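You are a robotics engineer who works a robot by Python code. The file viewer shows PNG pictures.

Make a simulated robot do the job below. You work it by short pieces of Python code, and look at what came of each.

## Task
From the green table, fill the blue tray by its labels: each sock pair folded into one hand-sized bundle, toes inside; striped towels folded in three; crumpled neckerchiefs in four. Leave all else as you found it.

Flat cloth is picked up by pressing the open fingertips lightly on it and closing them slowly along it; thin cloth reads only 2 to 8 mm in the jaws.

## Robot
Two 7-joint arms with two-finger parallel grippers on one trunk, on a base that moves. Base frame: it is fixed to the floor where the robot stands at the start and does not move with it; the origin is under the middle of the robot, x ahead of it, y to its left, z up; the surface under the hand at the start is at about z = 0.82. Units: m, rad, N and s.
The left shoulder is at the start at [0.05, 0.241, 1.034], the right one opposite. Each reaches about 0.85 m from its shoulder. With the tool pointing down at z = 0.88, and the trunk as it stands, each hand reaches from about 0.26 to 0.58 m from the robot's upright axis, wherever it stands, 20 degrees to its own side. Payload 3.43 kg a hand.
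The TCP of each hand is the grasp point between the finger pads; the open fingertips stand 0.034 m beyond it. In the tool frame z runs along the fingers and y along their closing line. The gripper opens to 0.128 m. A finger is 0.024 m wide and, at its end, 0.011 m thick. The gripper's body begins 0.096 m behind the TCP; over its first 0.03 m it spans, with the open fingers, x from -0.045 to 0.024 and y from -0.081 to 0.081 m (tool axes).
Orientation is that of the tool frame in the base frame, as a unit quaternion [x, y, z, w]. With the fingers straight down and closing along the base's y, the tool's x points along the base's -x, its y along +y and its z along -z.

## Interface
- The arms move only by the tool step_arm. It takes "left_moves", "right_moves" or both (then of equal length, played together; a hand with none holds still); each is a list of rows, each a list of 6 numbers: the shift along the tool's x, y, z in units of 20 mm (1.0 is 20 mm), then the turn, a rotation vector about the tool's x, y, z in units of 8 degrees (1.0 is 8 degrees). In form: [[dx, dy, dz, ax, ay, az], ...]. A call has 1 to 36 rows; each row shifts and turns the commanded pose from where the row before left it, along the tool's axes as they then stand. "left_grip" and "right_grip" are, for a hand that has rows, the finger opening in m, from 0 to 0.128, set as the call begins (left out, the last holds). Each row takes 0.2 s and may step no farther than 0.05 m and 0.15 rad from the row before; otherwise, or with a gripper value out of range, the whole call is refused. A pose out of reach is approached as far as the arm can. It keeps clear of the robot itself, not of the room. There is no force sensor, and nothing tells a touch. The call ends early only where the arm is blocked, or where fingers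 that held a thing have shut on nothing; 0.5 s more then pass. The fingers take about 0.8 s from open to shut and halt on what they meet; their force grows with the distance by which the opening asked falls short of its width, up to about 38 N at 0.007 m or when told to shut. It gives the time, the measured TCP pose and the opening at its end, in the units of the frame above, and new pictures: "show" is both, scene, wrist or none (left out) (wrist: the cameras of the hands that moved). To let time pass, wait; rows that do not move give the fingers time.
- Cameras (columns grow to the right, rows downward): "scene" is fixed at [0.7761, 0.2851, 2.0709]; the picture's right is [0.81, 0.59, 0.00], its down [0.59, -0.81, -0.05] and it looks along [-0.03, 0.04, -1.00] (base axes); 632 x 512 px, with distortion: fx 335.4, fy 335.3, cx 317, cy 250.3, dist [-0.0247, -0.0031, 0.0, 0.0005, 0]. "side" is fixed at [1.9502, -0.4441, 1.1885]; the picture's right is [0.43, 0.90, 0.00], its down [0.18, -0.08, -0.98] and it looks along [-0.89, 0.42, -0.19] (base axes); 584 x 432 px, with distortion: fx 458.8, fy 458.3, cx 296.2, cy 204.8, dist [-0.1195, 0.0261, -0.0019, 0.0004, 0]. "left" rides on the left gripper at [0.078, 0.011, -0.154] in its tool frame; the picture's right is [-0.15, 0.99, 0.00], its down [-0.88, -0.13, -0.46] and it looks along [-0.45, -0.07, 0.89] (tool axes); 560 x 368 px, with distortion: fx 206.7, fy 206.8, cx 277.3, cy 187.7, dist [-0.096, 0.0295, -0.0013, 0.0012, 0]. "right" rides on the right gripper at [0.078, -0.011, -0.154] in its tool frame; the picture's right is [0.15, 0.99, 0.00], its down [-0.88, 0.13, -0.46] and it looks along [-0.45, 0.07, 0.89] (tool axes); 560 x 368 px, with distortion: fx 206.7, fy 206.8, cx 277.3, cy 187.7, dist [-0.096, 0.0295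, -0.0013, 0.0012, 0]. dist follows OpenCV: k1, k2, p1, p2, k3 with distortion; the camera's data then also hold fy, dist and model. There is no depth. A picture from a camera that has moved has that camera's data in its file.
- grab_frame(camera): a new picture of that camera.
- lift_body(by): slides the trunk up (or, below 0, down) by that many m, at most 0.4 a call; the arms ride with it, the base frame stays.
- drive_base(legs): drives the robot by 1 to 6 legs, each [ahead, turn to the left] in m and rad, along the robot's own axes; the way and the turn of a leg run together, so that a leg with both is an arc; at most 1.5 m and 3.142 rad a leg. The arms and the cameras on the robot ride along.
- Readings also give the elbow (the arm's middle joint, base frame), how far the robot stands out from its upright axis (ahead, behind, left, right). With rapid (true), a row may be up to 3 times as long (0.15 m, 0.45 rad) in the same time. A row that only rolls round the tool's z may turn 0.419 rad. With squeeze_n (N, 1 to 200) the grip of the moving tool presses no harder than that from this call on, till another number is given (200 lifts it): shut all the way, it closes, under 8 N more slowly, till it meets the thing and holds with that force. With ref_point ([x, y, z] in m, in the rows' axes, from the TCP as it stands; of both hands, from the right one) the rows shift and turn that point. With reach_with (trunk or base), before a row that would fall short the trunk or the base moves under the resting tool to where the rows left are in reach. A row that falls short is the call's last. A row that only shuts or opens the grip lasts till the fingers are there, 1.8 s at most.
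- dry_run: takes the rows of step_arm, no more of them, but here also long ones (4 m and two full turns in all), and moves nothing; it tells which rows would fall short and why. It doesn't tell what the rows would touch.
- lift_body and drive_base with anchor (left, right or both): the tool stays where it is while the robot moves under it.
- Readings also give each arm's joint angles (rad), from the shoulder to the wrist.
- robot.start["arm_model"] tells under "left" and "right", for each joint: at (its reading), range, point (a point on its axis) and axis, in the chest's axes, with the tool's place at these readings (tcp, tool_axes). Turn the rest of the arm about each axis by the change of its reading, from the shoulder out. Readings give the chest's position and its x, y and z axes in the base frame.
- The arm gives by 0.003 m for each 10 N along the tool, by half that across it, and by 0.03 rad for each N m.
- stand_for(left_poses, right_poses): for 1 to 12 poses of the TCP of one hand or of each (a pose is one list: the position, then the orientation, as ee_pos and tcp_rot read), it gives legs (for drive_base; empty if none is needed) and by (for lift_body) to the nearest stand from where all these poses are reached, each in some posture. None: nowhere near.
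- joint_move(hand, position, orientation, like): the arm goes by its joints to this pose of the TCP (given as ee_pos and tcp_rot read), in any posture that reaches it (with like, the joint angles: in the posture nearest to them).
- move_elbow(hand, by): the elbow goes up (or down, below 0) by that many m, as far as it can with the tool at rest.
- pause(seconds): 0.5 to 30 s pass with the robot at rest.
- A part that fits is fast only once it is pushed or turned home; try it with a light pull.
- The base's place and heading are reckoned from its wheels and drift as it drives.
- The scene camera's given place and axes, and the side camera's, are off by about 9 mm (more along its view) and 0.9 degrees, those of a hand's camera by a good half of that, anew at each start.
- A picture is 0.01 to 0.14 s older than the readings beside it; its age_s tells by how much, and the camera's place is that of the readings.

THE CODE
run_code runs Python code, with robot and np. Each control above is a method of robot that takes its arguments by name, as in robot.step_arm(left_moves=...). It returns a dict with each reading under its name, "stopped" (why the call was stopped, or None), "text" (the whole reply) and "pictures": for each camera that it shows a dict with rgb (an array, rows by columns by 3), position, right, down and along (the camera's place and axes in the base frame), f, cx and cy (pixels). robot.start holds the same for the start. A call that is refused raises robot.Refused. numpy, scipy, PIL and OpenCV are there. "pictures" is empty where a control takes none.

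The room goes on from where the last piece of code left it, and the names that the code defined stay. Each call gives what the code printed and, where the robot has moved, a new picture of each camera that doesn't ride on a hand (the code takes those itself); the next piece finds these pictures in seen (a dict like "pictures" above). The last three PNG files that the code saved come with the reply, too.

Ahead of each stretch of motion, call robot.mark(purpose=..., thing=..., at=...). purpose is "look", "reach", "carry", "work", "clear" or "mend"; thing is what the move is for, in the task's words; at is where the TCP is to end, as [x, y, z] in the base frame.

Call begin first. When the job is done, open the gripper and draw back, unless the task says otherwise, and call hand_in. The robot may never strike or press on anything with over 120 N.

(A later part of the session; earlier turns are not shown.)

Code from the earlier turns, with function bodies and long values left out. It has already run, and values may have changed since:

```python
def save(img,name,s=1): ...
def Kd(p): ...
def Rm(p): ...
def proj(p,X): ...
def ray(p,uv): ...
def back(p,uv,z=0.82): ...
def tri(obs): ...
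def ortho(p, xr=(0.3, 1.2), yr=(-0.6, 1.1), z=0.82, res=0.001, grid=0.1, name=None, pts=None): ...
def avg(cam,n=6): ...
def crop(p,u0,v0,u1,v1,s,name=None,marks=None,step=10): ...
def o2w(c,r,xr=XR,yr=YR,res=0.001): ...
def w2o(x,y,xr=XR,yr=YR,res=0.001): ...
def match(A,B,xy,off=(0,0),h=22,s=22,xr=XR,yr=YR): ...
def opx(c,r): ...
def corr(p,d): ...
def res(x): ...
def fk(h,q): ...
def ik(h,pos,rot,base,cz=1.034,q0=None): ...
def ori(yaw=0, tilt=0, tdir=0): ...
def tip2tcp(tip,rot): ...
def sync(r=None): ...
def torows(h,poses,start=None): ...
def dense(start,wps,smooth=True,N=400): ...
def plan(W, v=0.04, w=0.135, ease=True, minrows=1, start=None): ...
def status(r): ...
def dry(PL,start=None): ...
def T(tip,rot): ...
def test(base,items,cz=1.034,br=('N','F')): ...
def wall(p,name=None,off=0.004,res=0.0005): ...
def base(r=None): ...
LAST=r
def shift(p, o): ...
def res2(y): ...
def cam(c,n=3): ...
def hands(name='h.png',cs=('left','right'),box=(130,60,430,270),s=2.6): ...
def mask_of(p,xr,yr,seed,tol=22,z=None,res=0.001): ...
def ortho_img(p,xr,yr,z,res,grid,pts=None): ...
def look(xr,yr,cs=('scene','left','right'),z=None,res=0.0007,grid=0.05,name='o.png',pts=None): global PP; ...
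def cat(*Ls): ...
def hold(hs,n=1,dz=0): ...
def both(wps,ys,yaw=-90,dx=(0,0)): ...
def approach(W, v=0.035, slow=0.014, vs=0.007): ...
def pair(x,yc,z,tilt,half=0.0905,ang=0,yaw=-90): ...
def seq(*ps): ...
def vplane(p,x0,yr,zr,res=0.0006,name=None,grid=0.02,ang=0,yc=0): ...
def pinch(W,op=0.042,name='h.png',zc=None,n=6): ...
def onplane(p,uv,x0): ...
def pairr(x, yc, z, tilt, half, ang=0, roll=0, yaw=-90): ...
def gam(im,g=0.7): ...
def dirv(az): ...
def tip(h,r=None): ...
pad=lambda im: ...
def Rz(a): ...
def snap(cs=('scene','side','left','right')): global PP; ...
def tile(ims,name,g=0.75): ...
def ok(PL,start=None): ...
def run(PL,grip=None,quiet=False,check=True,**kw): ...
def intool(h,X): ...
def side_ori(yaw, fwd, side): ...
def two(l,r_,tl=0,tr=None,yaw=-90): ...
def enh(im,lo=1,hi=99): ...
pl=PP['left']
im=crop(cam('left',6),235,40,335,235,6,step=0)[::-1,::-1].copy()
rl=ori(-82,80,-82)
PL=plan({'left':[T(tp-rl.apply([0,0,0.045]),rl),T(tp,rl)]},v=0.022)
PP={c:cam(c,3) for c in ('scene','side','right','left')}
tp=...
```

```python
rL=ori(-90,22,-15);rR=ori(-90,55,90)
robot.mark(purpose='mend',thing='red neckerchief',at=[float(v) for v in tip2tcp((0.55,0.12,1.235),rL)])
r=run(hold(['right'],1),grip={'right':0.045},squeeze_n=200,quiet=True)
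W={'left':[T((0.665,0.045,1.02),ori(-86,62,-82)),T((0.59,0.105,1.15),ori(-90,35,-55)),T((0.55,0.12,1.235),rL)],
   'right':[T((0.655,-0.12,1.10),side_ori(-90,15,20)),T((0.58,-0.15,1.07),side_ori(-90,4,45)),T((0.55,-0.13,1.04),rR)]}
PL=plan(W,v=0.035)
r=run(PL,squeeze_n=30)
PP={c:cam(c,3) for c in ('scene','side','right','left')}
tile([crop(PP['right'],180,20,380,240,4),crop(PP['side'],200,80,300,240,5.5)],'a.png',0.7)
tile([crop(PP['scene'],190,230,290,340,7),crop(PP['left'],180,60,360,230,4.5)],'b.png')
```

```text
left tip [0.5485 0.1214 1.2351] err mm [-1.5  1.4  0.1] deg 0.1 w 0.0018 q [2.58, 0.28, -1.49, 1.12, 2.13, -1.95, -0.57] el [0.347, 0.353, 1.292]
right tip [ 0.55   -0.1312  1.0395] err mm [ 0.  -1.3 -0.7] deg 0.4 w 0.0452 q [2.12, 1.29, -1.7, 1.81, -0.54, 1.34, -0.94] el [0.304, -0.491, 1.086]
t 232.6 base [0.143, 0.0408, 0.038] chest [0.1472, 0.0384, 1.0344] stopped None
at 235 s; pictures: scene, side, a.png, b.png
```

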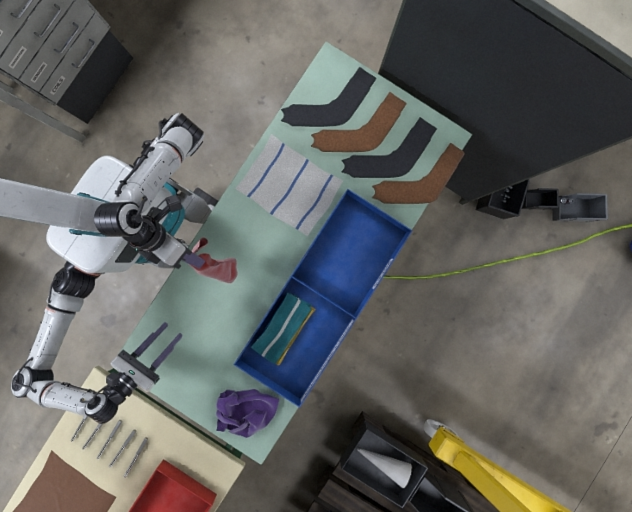

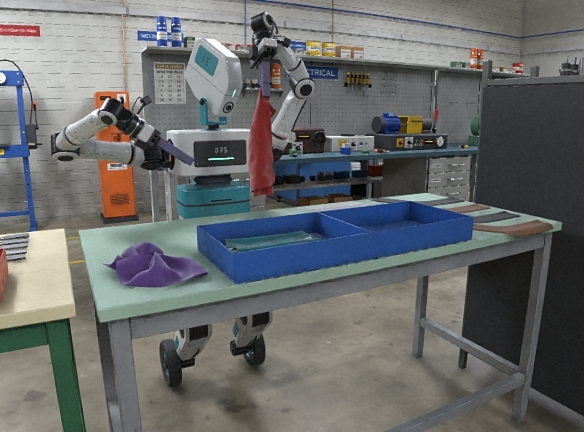

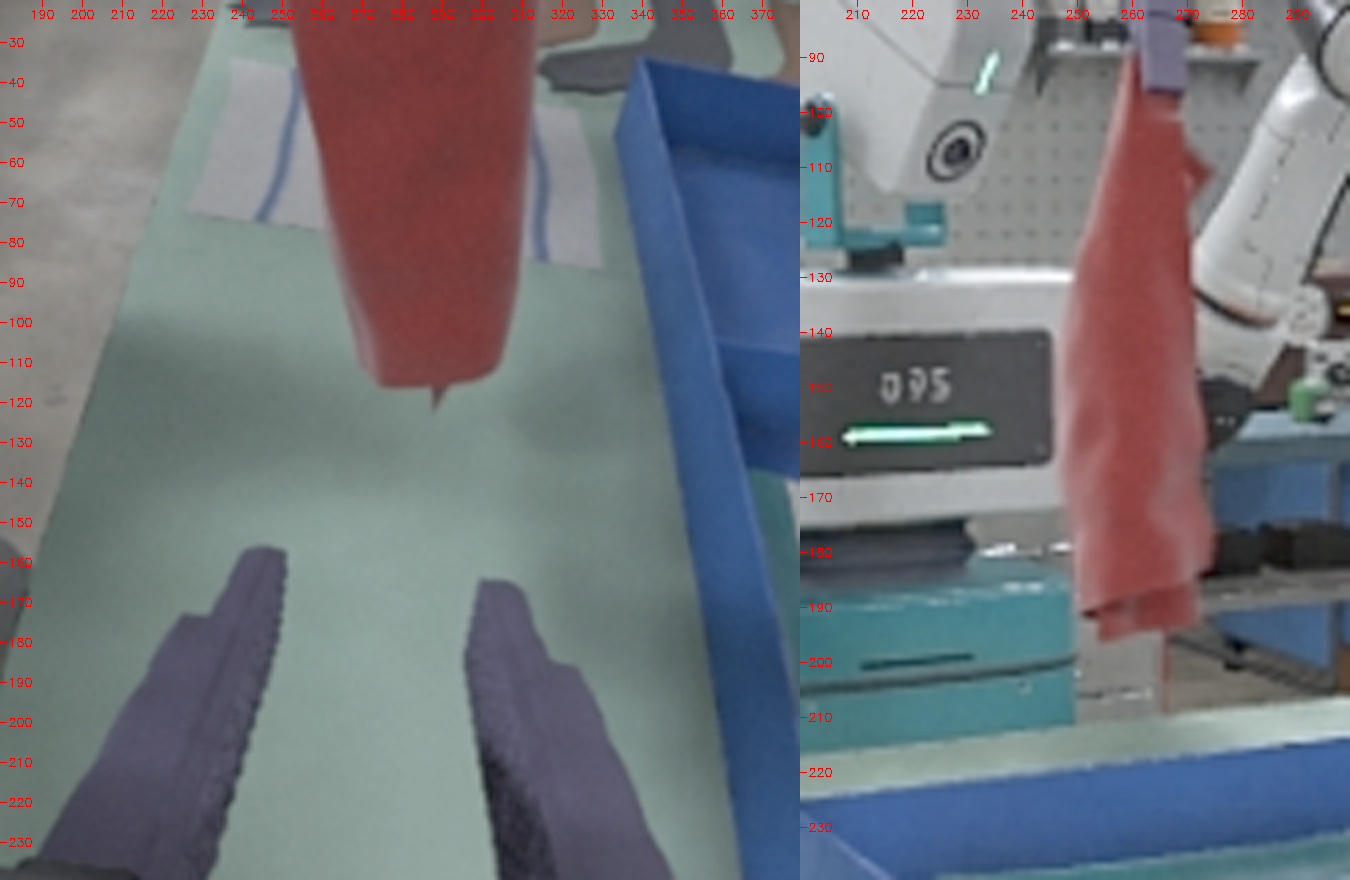

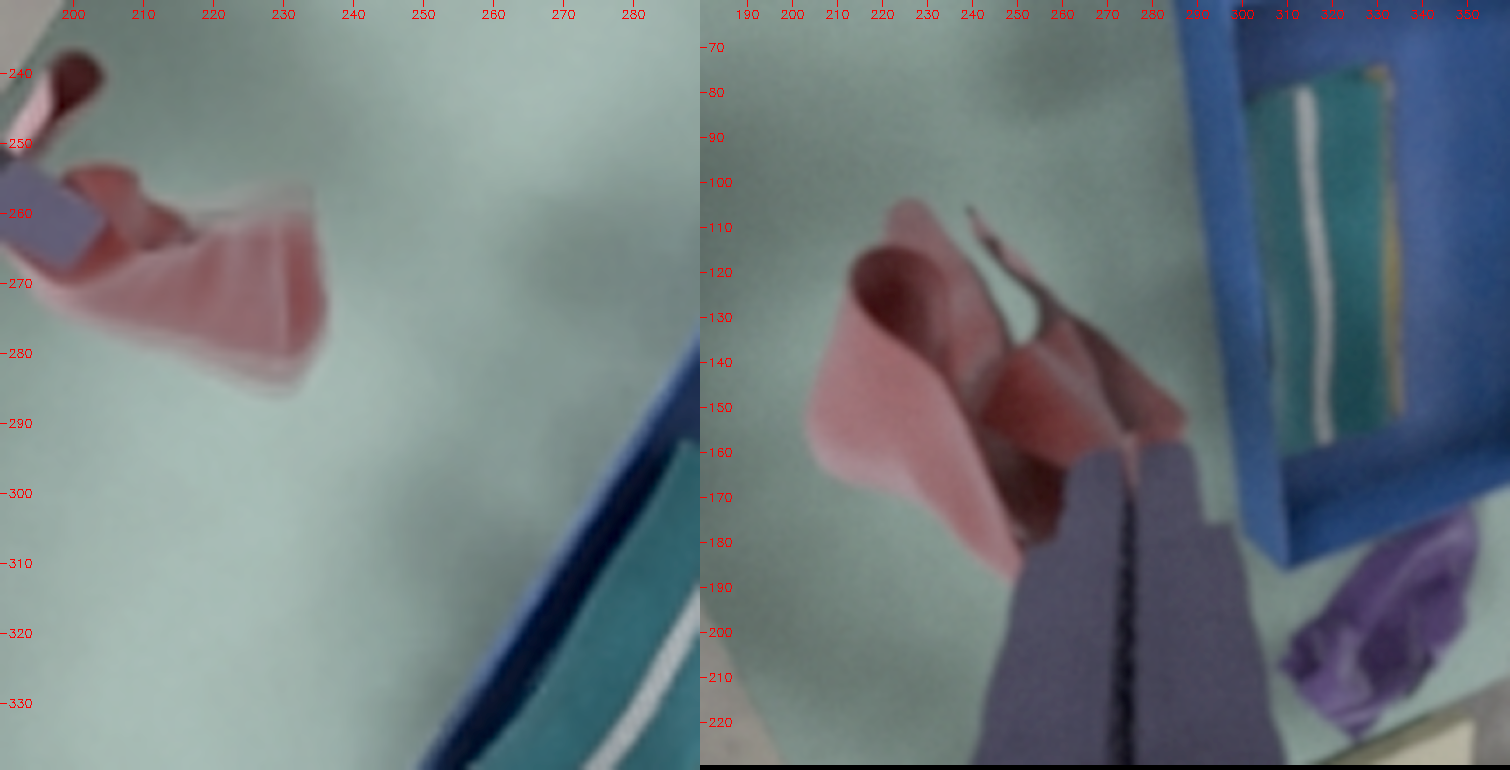

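```python
PP={c:cam(c,3) for c in ('scene','side','right','left')}
tile([crop(PP['right'],200,0,360,180,5),crop(PP['side'],225,75,300,215,6.5)],'a.png',0.7)
tile([crop(PP['scene'],170,225,250,305,9),crop(PP['left'],190,85,310,205,6.5)],'b.png',0.65)
```

```text
at 235 s; pictures: a.png, b.png
```

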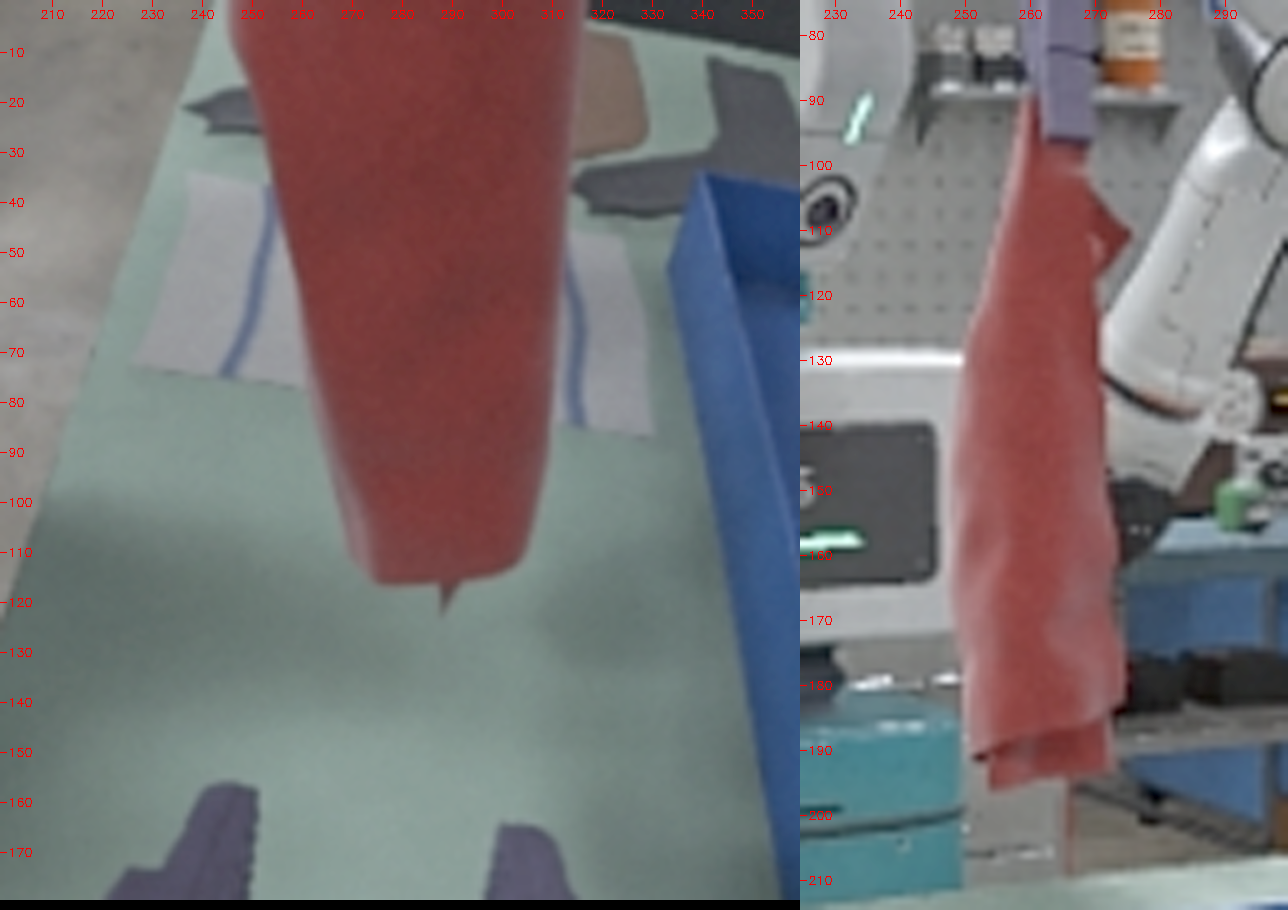

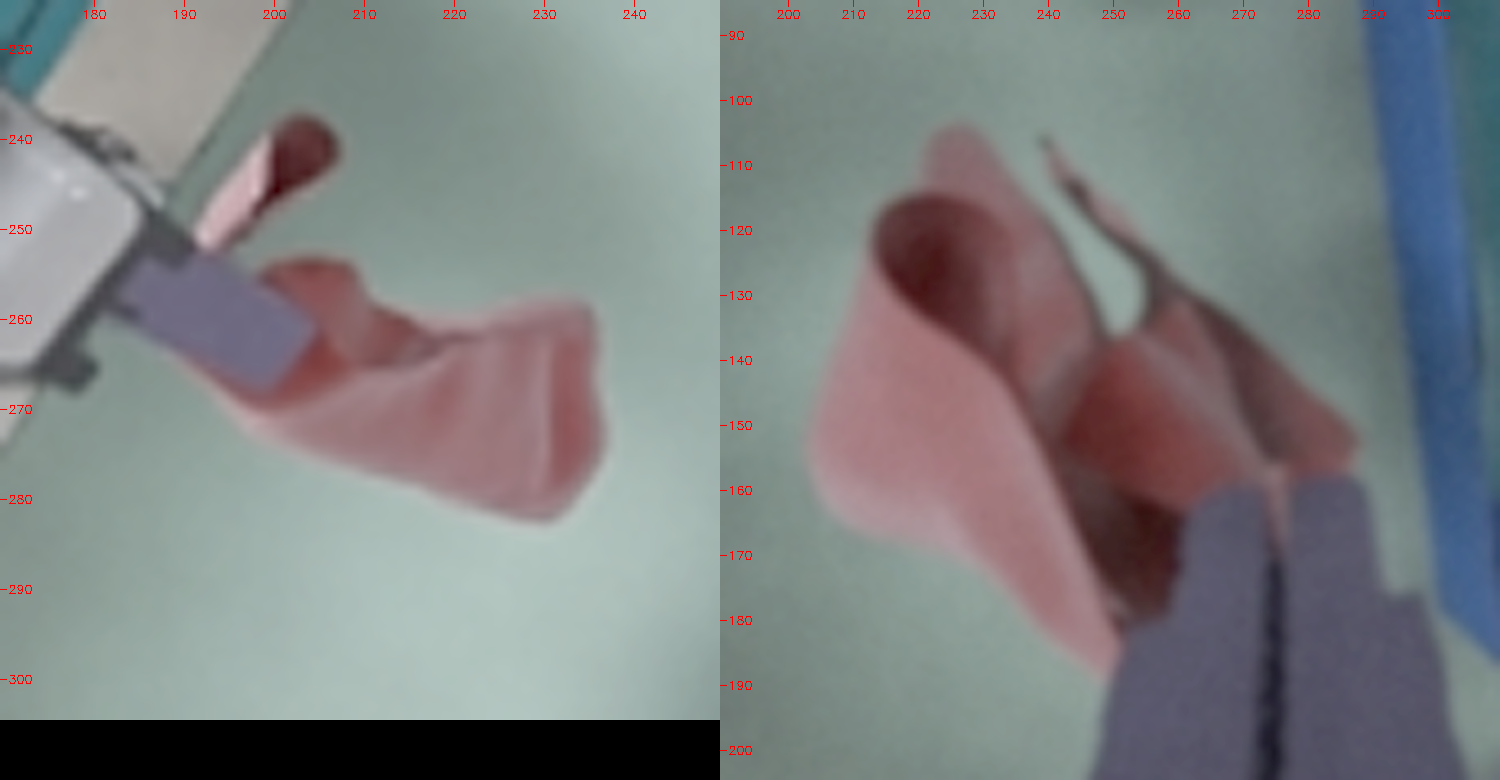

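```python
pl,ps,pd,pr=PP['left'],PP['scene'],PP['side'],PP['right']
print('B',tri([(ps,(234,258)),(pd,(274.5,182.5))]))
print('B2',tri([(pl,(239,105)),(pd,(274.5,182.5))]))
print('Bp',tri([(pr,(288,122)),(pd,(272,194))]))
print('Bp2',tri([(pr,(288,122)),(pd,(253.5,196))]))
print('M1',tri([(ps,(203,237.5)),(pl,(222,114.5)),(pd,(275.5,111))]))
print(np.round(back(pr,[(273,116),(290,116),(304,112)],0.93),3))
print(np.round(back(ps,[(234,258),(236,274),(230,283),(220,261)],0.94),3))
print(np.round(back(pl,[(239,105),(226,103),(287,152)],0.96),3))
for X in [tri([(pr,(288,122)),(pd,(272,194))])[0],tri([(pr,(288,122)),(pd,(253.5,196))])[0],tri([(ps,(234,258)),(pd,(274.5,182.5))])[0]]:
    print(np.round(X,3),{c:np.round(proj(PP[c],X)[0],0).tolist() for c in PP})
```

```text
B (array([0.55866485, 0.14720182, 0.95592314]), [array([ 0.2, -0.1]), array([-0.2, -0.1])])
B2 (array([0.5753118 , 0.14079461, 0.95853683]), [array([-0. ,  0.1]), array([ 0., -0.])])
Bp (array([0.57743172, 0.11488002, 0.90608372]), [array([ 2.9, -9.8]), array([-4.3,  4.8])])
Bp2 (array([0.57130211, 0.06823036, 0.91918092]), [array([-0.1,  0.5]), array([ 0.2, -0.3])])
M1 (array([0.51002747, 0.17369366, 1.19321662]), [array([2. , 0.8]), array([-4.9,  1.6]), array([-0.2, -0.6])])
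[[0.54  0.068 0.93 ]
 [0.573 0.075 0.93 ]
 [0.601 0.093 0.93 ]]
[[0.555 0.145 0.94 ]
 [0.593 0.104 0.94 ]
 [0.594 0.067 0.94 ]
 [0.522 0.109 0.94 ]]
[[0.575 0.141 0.96 ]
 [0.55  0.15  0.96 ]
 [0.668 0.011 0.96 ]]
[0.577 0.115 0.906] {'scene': [236.0, 269.0], 'side': [268.0, 199.0], 'right': [291.0, 112.0], 'left': [238.0, 113.0]}
[0.571 0.068 0.919] {'scene': [226.0, 279.0], 'side': [254.0, 196.0], 'right': [288.0, 123.0], 'left': [241.0, 135.0]}
[0.559 0.147 0.956] {'scene': [234.0, 258.0], 'side': [274.0, 182.0], 'right': [287.0, 81.0], 'left': [230.0, 103.0]}
at 235 s; pictures: none, as the robot has not moved
```

```python
rL=ori(62,16,-15);rR=ori(-90,75,90)
robot.mark(purpose='mend',thing='red neckerchief',at=[float(v) for v in tip2tcp((0.54,-0.01,0.95),rR)])
W={'left':[T((0.55,0.115,1.225),ori(-14,19,-15)),T((0.55,0.11,1.215),rL)],
   'right':[T((0.545,-0.08,0.99),ori(-90,66,90)),T((0.54,-0.01,0.95),rR)]}
PL=plan(W,v=0.035,w=0.14)
ok(PL)
r=run(PL,grip={'right':0.032})
PP={c:cam(c,3) for c in ('scene','side','right','left')}
tile([crop(PP['right'],190,0,370,220,4.5),crop(PP['side'],215,90,300,230,6.5)],'a.png',0.7)
tile([crop(PP['scene'],180,230,260,310,9),crop(PP['left'],210,70,370,220,5)],'b.png',0.65)
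```

```text
left tip [0.5488 0.1115 1.2156] err mm [-1.4  1.7  0.5] deg 0.6 w 0.0018 q [2.75, 0.2, -1.92, 1.07, 2.47, -1.83, 1.93] el [0.311, 0.328, 1.316]
right tip [ 0.5411 -0.0104  0.9507] err mm [ 1.1 -0.5  0.5] deg 0.4 w 0.0323 q [1.72, 1.24, -1.8, 2.08, -0.27, 0.72, -1.43] el [0.331, -0.485, 1.048]
t 239.8 base [0.143, 0.0408, 0.038] chest [0.1471, 0.0385, 1.0343] stopped None
at 242 s; pictures: scene, side, a.png, b.png
```

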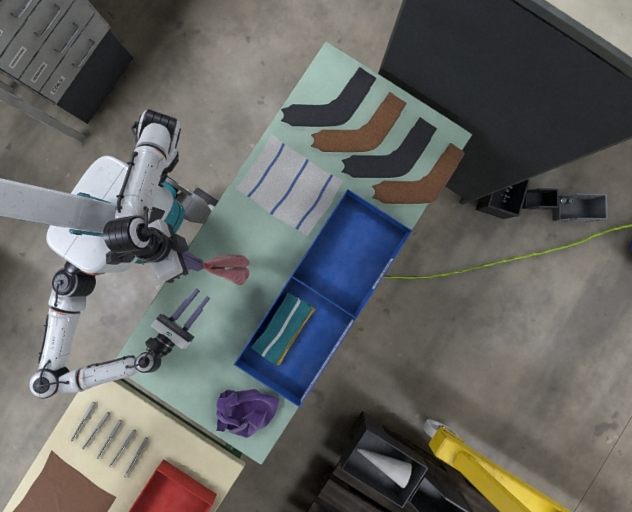

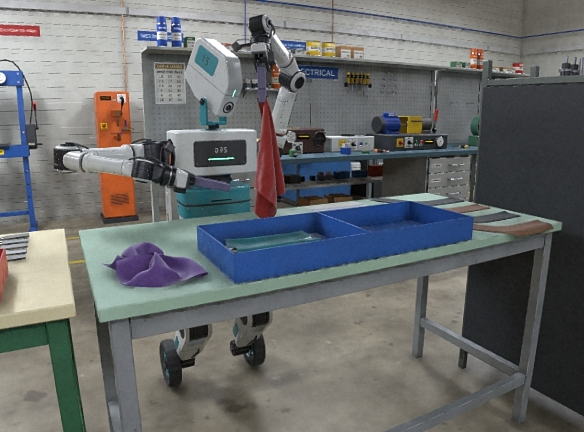

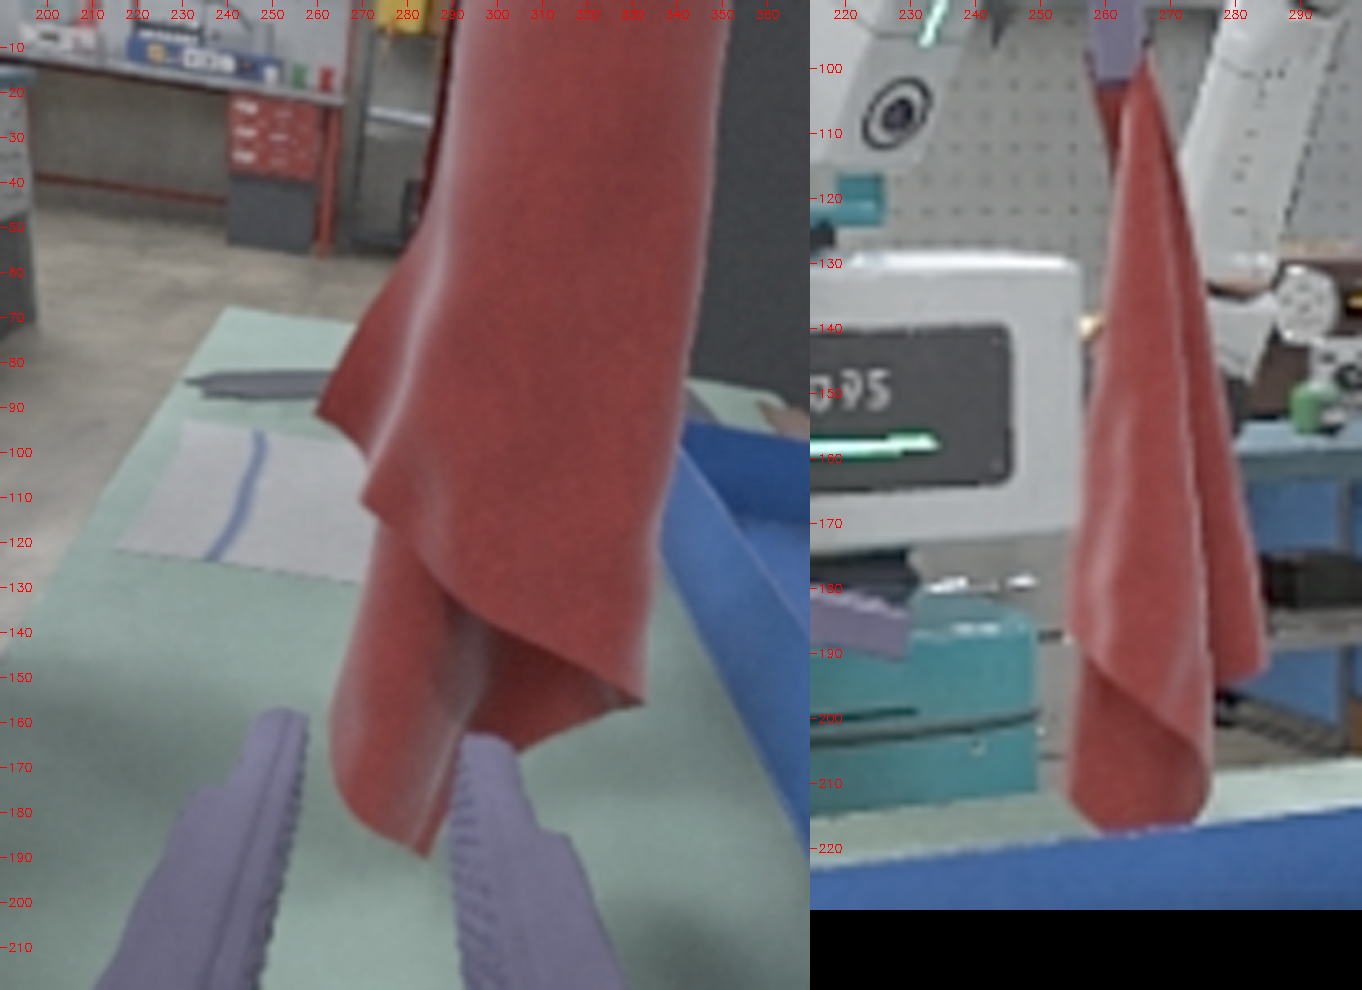

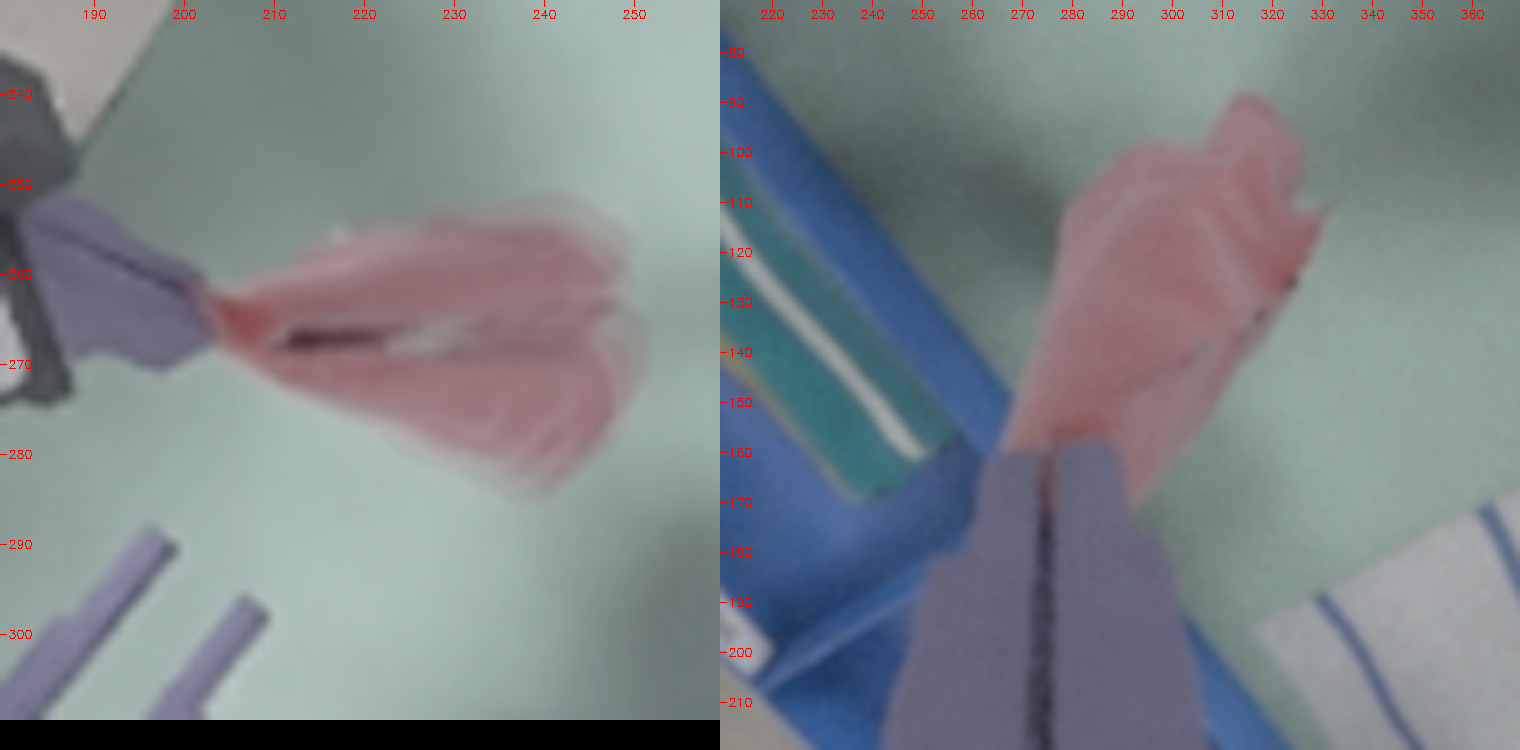

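```python
PP={c:cam(c,1) for c in ('scene','side','right','left')}
tile([crop(PP['right'],240,40,350,200,6),crop(PP['side'],240,150,295,225,12)],'a.png',0.7)
tile([crop(PP['scene'],195,240,260,295,12),crop(PP['left'],260,75,350,165,8)],'b.png',0.65)
save(gam(PP['right']['rgb']),'c.png',1.5)
```

```text
at 242 s; pictures: a.png, b.png, c.png
```

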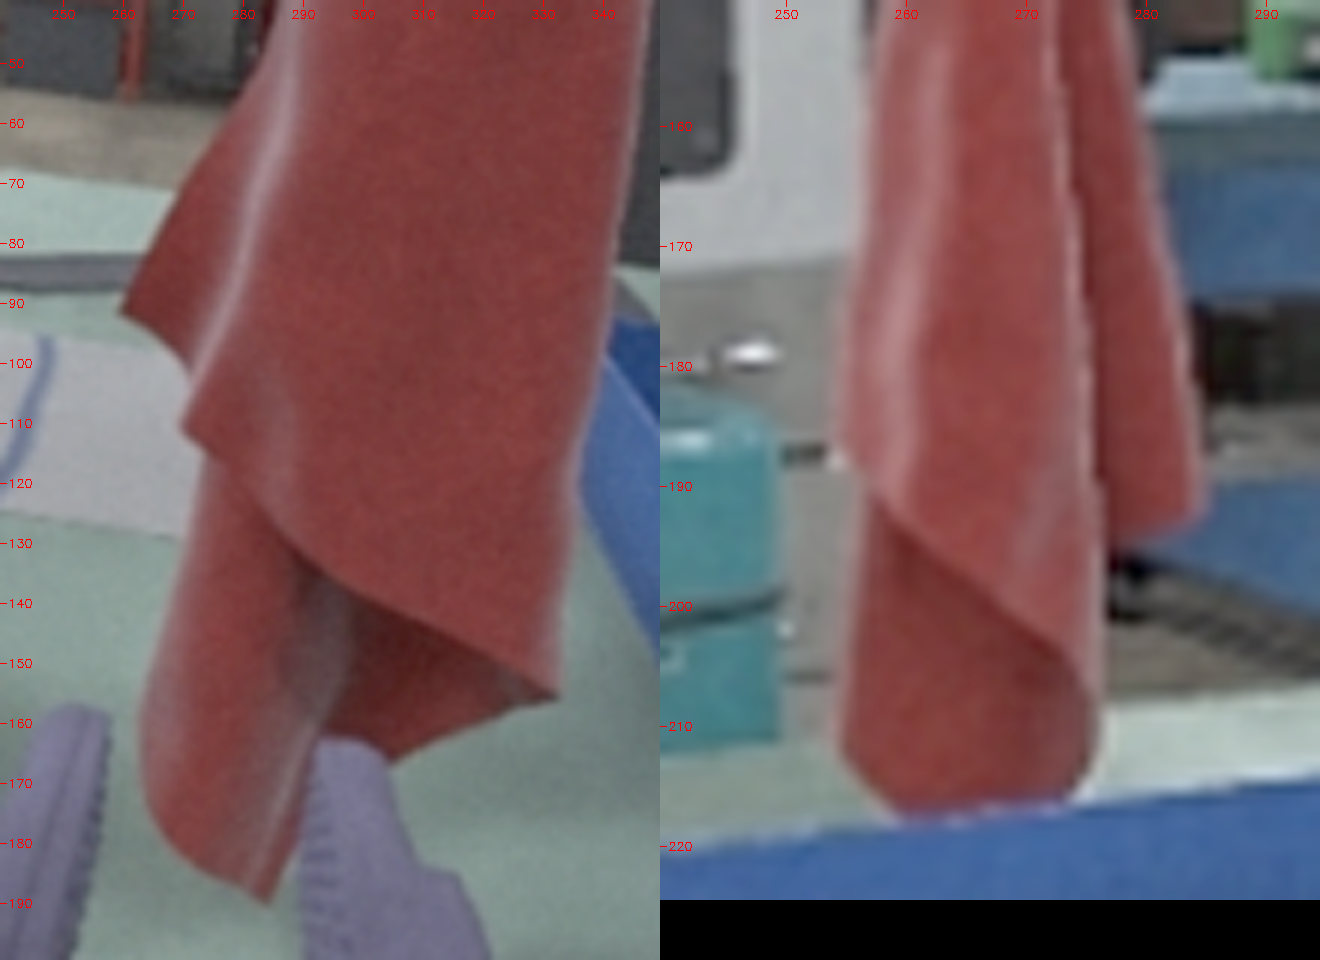

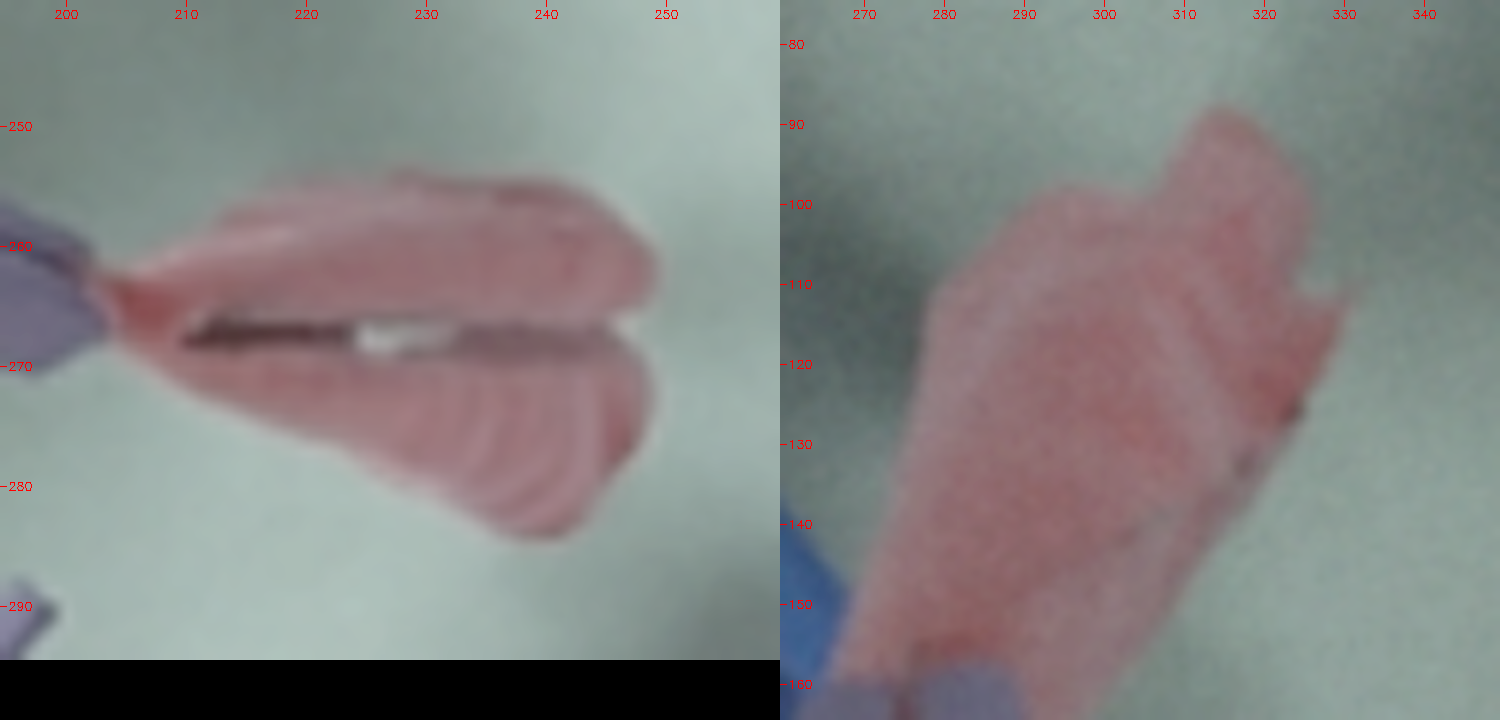

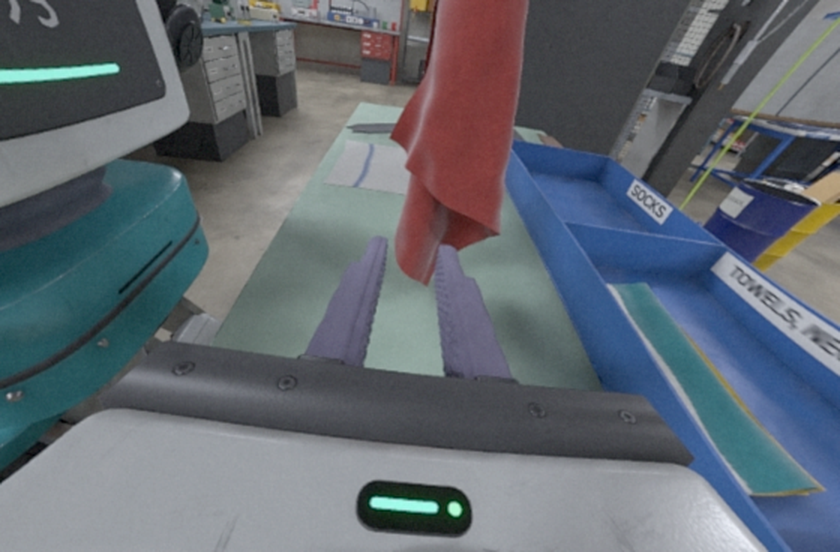

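```python
pl,ps,pd,pr=PP['left'],PP['scene'],PP['side'],PP['right']
print('c1',tri([(pr,(269.5,111)),(pd,(254,187))]))
print('c1',tri([(pr,(269.5,111)),(pl,(331,111))]))
print('c2',tri([(pr,(259,91.5)),(pl,(331,111))]))
print('c2',tri([(pr,(259,91.5)),(pl,(324,126))]))
print('c2',tri([(pr,(259,91.5)),(ps,(227,254))]))
print('fold',tri([(pr,(332,155)),(pd,(276,207))]))
print('mid',tri([(pr,(288,130)),(pd,(260,193))]))
print('bot',np.round(back(pr,[(284,190)],0.83),3))
X=tri([(pr,(269.5,111)),(pd,(254,187))])[0]
print({c:np.round(proj(PP[c],X)[0],0).tolist() for c in PP})
```

```text
c1 (array([0.52676624, 0.09194543, 0.9545788 ]), [array([-1.2, 11.8]), array([ 1.4, -4.4])])
c1 (array([0.52212094, 0.13332128, 0.95449519]), [array([-2.2,  0.1]), array([-1.4,  1.1])])
c2 (array([0.51095799, 0.12780985, 0.98351339]), [array([ 2.4, -0.2]), array([ 1.5, -1.3])])
c2 (array([0.52256434, 0.14228082, 0.98315605]), [array([11.3, -1.6]), array([ 6.9, -6.2])])
c2 (array([0.52032246, 0.14556472, 0.974485  ]), [array([9.3, 3.5]), array([-3.7, -2.4])])
fold (array([0.63787017, 0.1214727 , 0.89552663]), [array([-0.8,  4. ]), array([ 0.9, -1.9])])
mid (array([0.55600545, 0.10074119, 0.93303232]), [array([-1.1,  7.2]), array([ 1.2, -2.9])])
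bot [[0.569 0.102 0.83 ]]
{'scene': [217.0, 266.0], 'side': [255.0, 183.0], 'right': [268.0, 123.0], 'left': [316.0, 95.0]}
at 242 s; pictures: none, as the robot has not moved
```

```python
for tl,td,tp in ((16,-15,(0.55,0.11,1.215)),(18,10,(0.56,0.11,1.215)),(20,25,(0.57,0.12,1.215))):
    q,e=ik('left',*T(tp,ori(110,tl,td)),base(),q0=LAST['left_joint angles']);print(tl,td,tp,np.round(q,2),round(e,4))
rL=ori(110,18,10)
robot.mark(purpose='mend',thing='red neckerchief',at=[float(v) for v in tip2tcp((0.56,0.11,1.215),rL)])
PL=plan({'left':[T((0.56,0.11,1.215),rL)]},v=0.03,w=0.11)
ok(PL)
r=run(PL)
```

```text
16 -15 (0.55, 0.11, 1.215) [ 2.83  0.15 -2.1   1.05  2.61 -1.79  2.68] 0.0
18 10 (0.56, 0.11, 1.215) [ 2.83  0.06 -2.11  0.99  2.54 -1.83  2.65] 0.0
20 25 (0.57, 0.12, 1.215) [ 2.81  0.   -2.13  0.93  2.48 -1.88  2.61] 0.0
left tip [0.5589 0.1113 1.2155] err mm [-1.2  1.5  0.5] deg 0.3 w 0.0018 q [2.79, 0.09, -2.01, 1.0, 2.46, -1.86, 2.7] el [0.305, 0.295, 1.322]
right tip [ 0.541  -0.0108  0.9496] err mm [ 1.  -0.9 -0.6] deg 0.4 w 0.0323 q [1.72, 1.25, -1.8, 2.08, -0.28, 0.72, -1.43] el [0.33, -0.485, 1.047]
t 244.1 base [0.143, 0.0408, 0.038] chest [0.1471, 0.0383, 1.0342] stopped None
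at 244 s; pictures: scene, side
```

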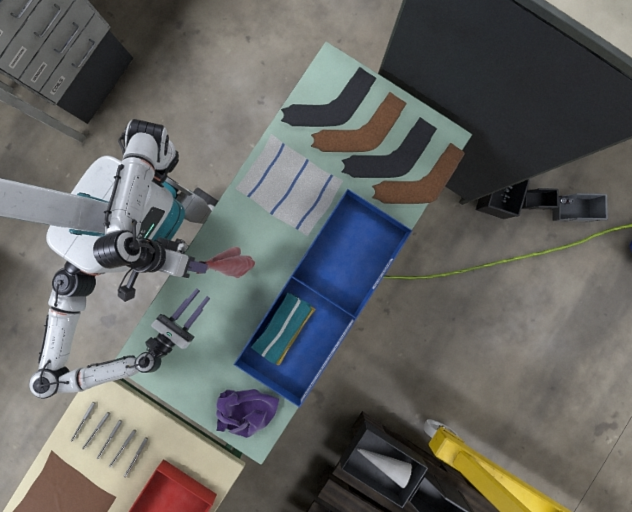

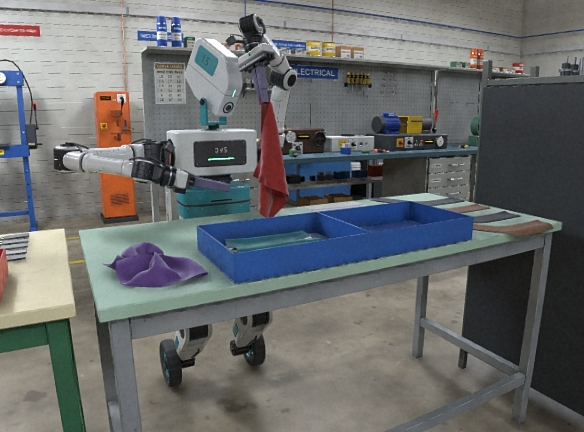

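```python
PP={c:cam(c,1) for c in ('scene','side','right','left')}
tile([crop(PP['right'],240,40,350,200,6),crop(PP['side'],240,150,295,225,12)],'a.png',0.7)
tile([crop(PP['scene'],195,235,265,295,11),crop(PP['left'],250,85,360,185,7)],'b.png',0.65)
```

```text
at 245 s; pictures: a.png, b.png
```

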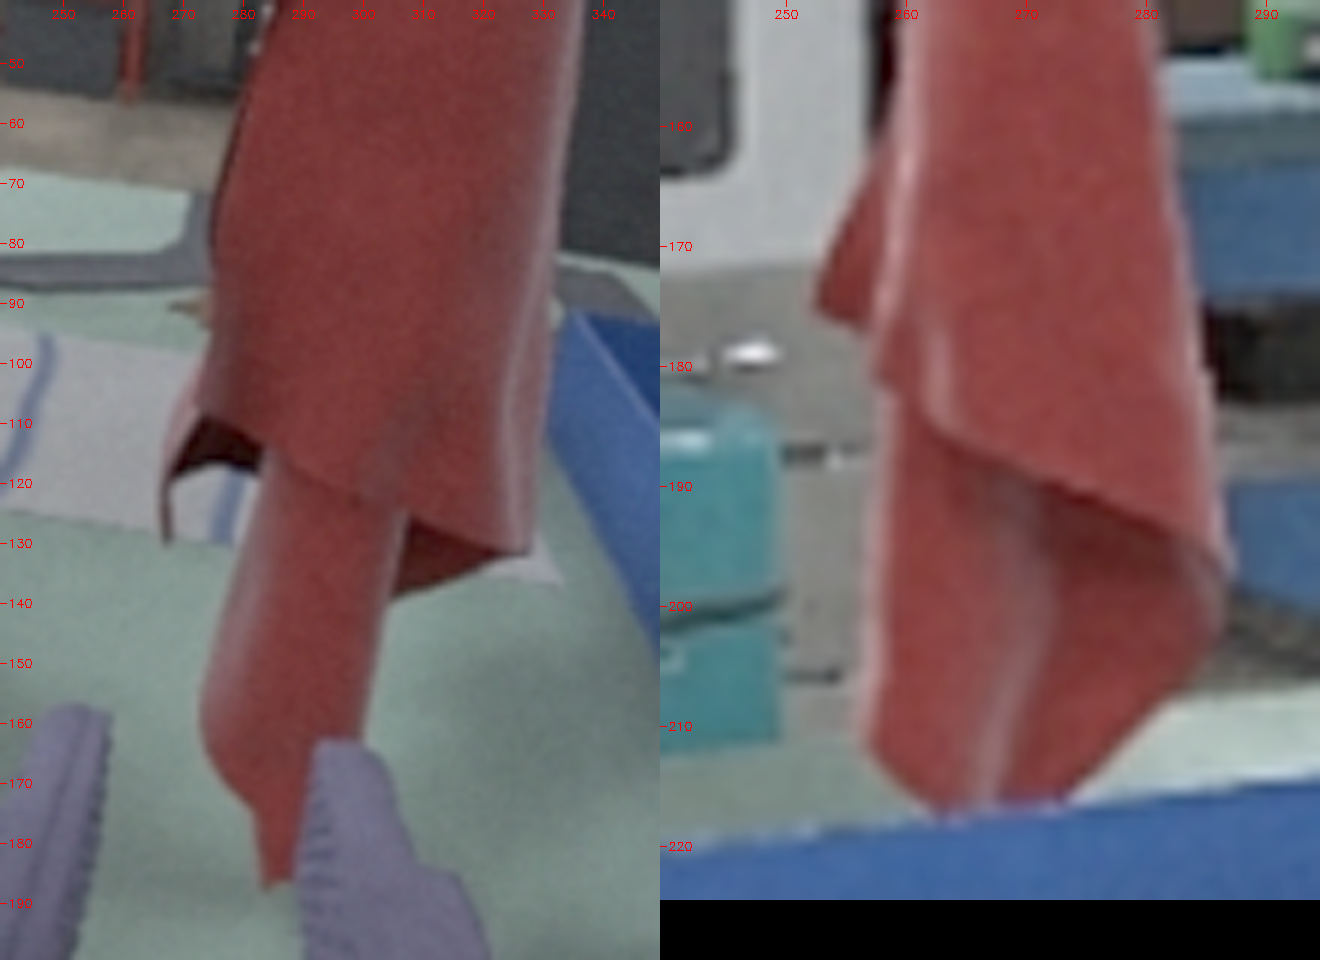

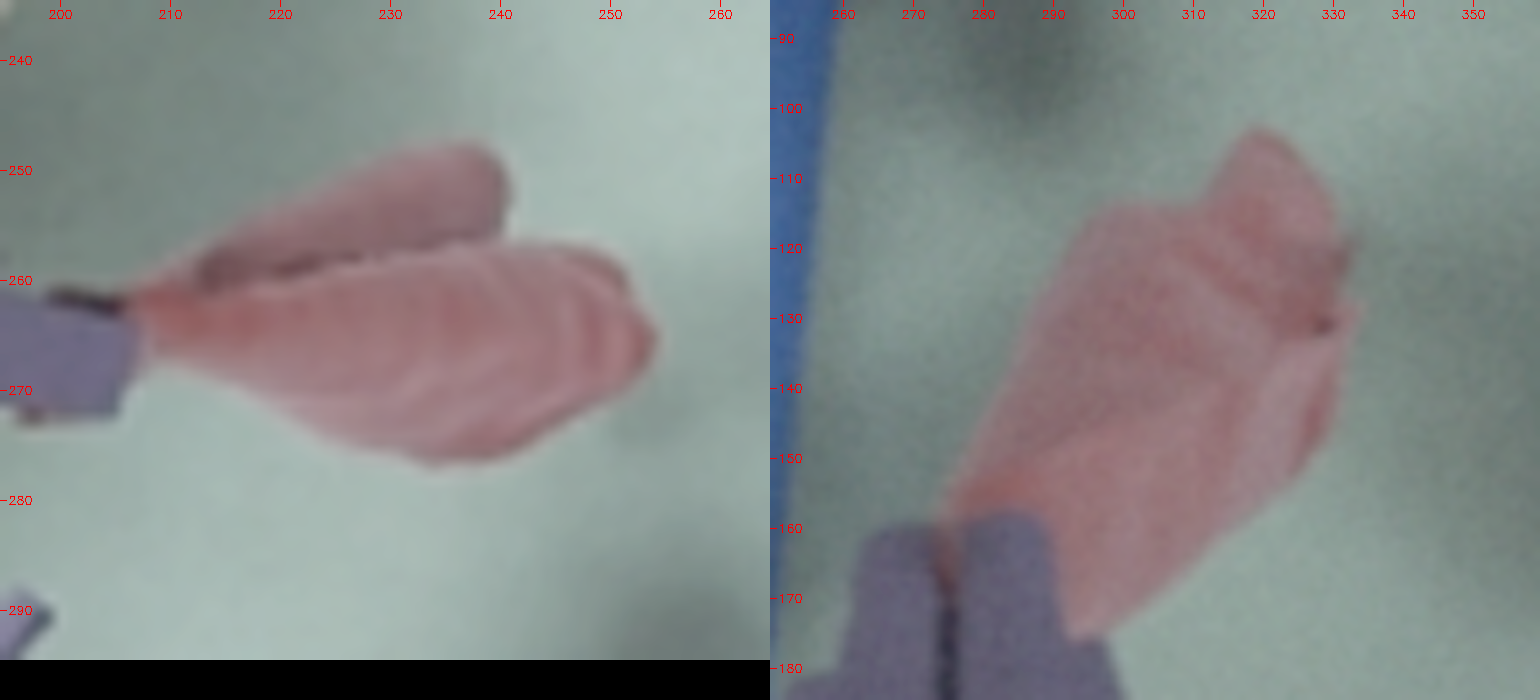

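```python
pl,ps,pd,pr=PP['left'],PP['scene'],PP['side'],PP['right']
for a,b in (((267,130),(252.3,175)),((273,107),(252.3,175)),((273,107),(257.5,180)),((267,130),(257.5,180))):
    X,e=tri([(pr,a),(pd,b)]);print(a,b,np.round(X,3),e,{c:np.round(proj(PP[c],X)[0],0).tolist() for c in ('left','scene')})
for a in ((267,130),(273,107)):
  for b in ((333,119),(334,128),(329,131)):
    X,e=tri([(pr,a),(pl,b)]);print(a,b,np.round(X,3),e,np.round(proj(pd,X)[0],0))
p2=cam('right',6)
tile([crop(p2,255,60,310,140,11)],'a.png',0.5)
```

```text
(267, 130) (252.3, 175) [0.527 0.075 0.968] [array([  2. , -12.1]), array([-1.8,  4.1])] {'left': [338.0, 111.0], 'scene': [213.0, 270.0]}
(273, 107) (252.3, 175) [0.53  0.08  0.981] [array([ 0.1, -0.6]), array([-0.1,  0.2])] {'left': [335.0, 115.0], 'scene': [214.0, 269.0]}
(273, 107) (257.5, 180) [0.53  0.1   0.968] [array([-0.4,  3.7]), array([ 0.4, -1.4])] {'left': [333.0, 124.0], 'scene': [218.0, 264.0]}
(267, 130) (257.5, 180) [0.526 0.095 0.953] [array([ 1.3, -8. ]), array([-1.3,  2.9])] {'left': [336.0, 121.0], 'scene': [218.0, 265.0]}
(267, 130) (333, 119) [0.53  0.094 0.942] [array([2.6, 0.2]), array([1.8, 0.4])] [256. 186.]
(267, 130) (334, 128) [0.526 0.113 0.933] [array([0.2, 0. ]), array([0.1, 0. ])] [261. 189.]
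(267, 130) (329, 131) [0.53  0.122 0.929] [array([3. , 0.2]), array([2.1, 0.5])] [264. 190.]
(273, 107) (333, 119) [0.531 0.089 0.977] [array([0.8, 0.1]), array([0.5, 0.1])] [255. 176.]
(273, 107) (334, 128) [0.528 0.106 0.971] [array([-1.7, -0.2]), array([-1.2, -0.3])] [259. 178.]
(273, 107) (329, 131) [0.531 0.114 0.968] [array([1.1, 0.1]), array([0.8, 0.2])] [262. 178.]
at 245 s; pictures: a.png
```

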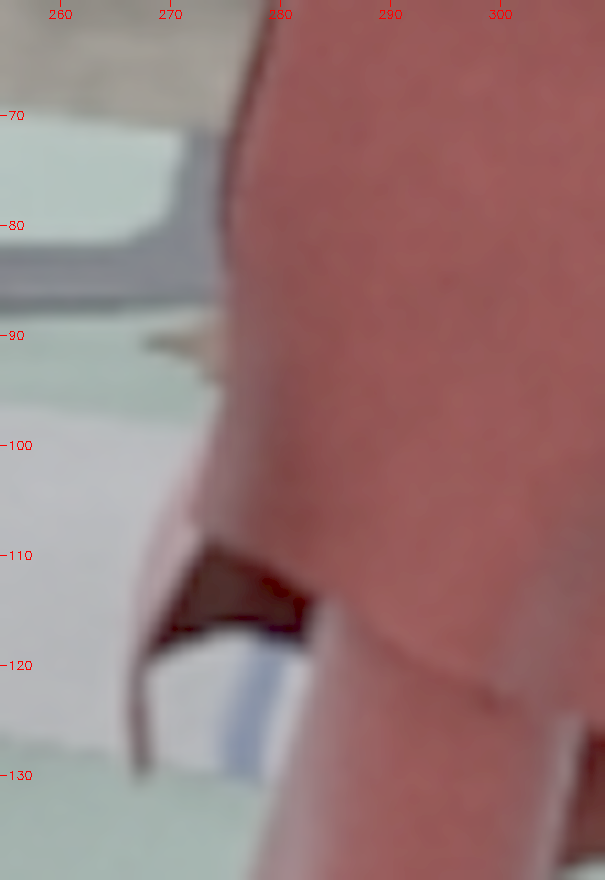

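```python
rR=ori(-90-24,66,66)
tp=np.array([0.538,0.0955,0.984])
q,e=ik('right',*T(tp,rR),base(),q0=LAST['right_joint angles']);print(np.round(q,2),e)
robot.mark(purpose='mend',thing='red neckerchief',at=[float(v) for v in tip2tcp(tp,rR)])
PL=plan({'right':[T(tp-rR.apply([0,0,0.05]),rR),T(tp,rR)]},v=0.02)
r=run(PL,grip={'right':0.028})
PP={c:cam(c,3) for c in ('scene','side','right','left')}
tile([crop(PP['right'],225,110,335,220,7),crop(PP['side'],230,150,290,205,12)],'a.png',0.6)
tile([crop(PP['scene'],190,240,260,300,11),crop(PP['left'],280,85,380,165,7.5)],'b.png',0.65)
```

```text
[ 1.51  0.89 -1.24  2.43 -1.97  0.76  0.64] 0.0005059325543480657
left tip [0.5588 0.1114 1.2155] err mm [-1.4  1.5  0.5] deg 0.4 w 0.0018 q [2.79, 0.09, -2.01, 1.0, 2.46, -1.86, 2.7] el [0.304, 0.295, 1.322]
right tip [0.5391 0.0946 0.9844] err mm [ 0.9 -0.9  0.3] deg 0.3 w 0.0283 q [2.69, 0.58, -2.5, 2.43, -0.66, -0.25, -0.27] el [0.341, -0.357, 1.266]
t 247.4 base [0.143, 0.0408, 0.038] chest [0.147, 0.0384, 1.0341] stopped None
at 248 s; pictures: scene, side, a.png, b.png
```

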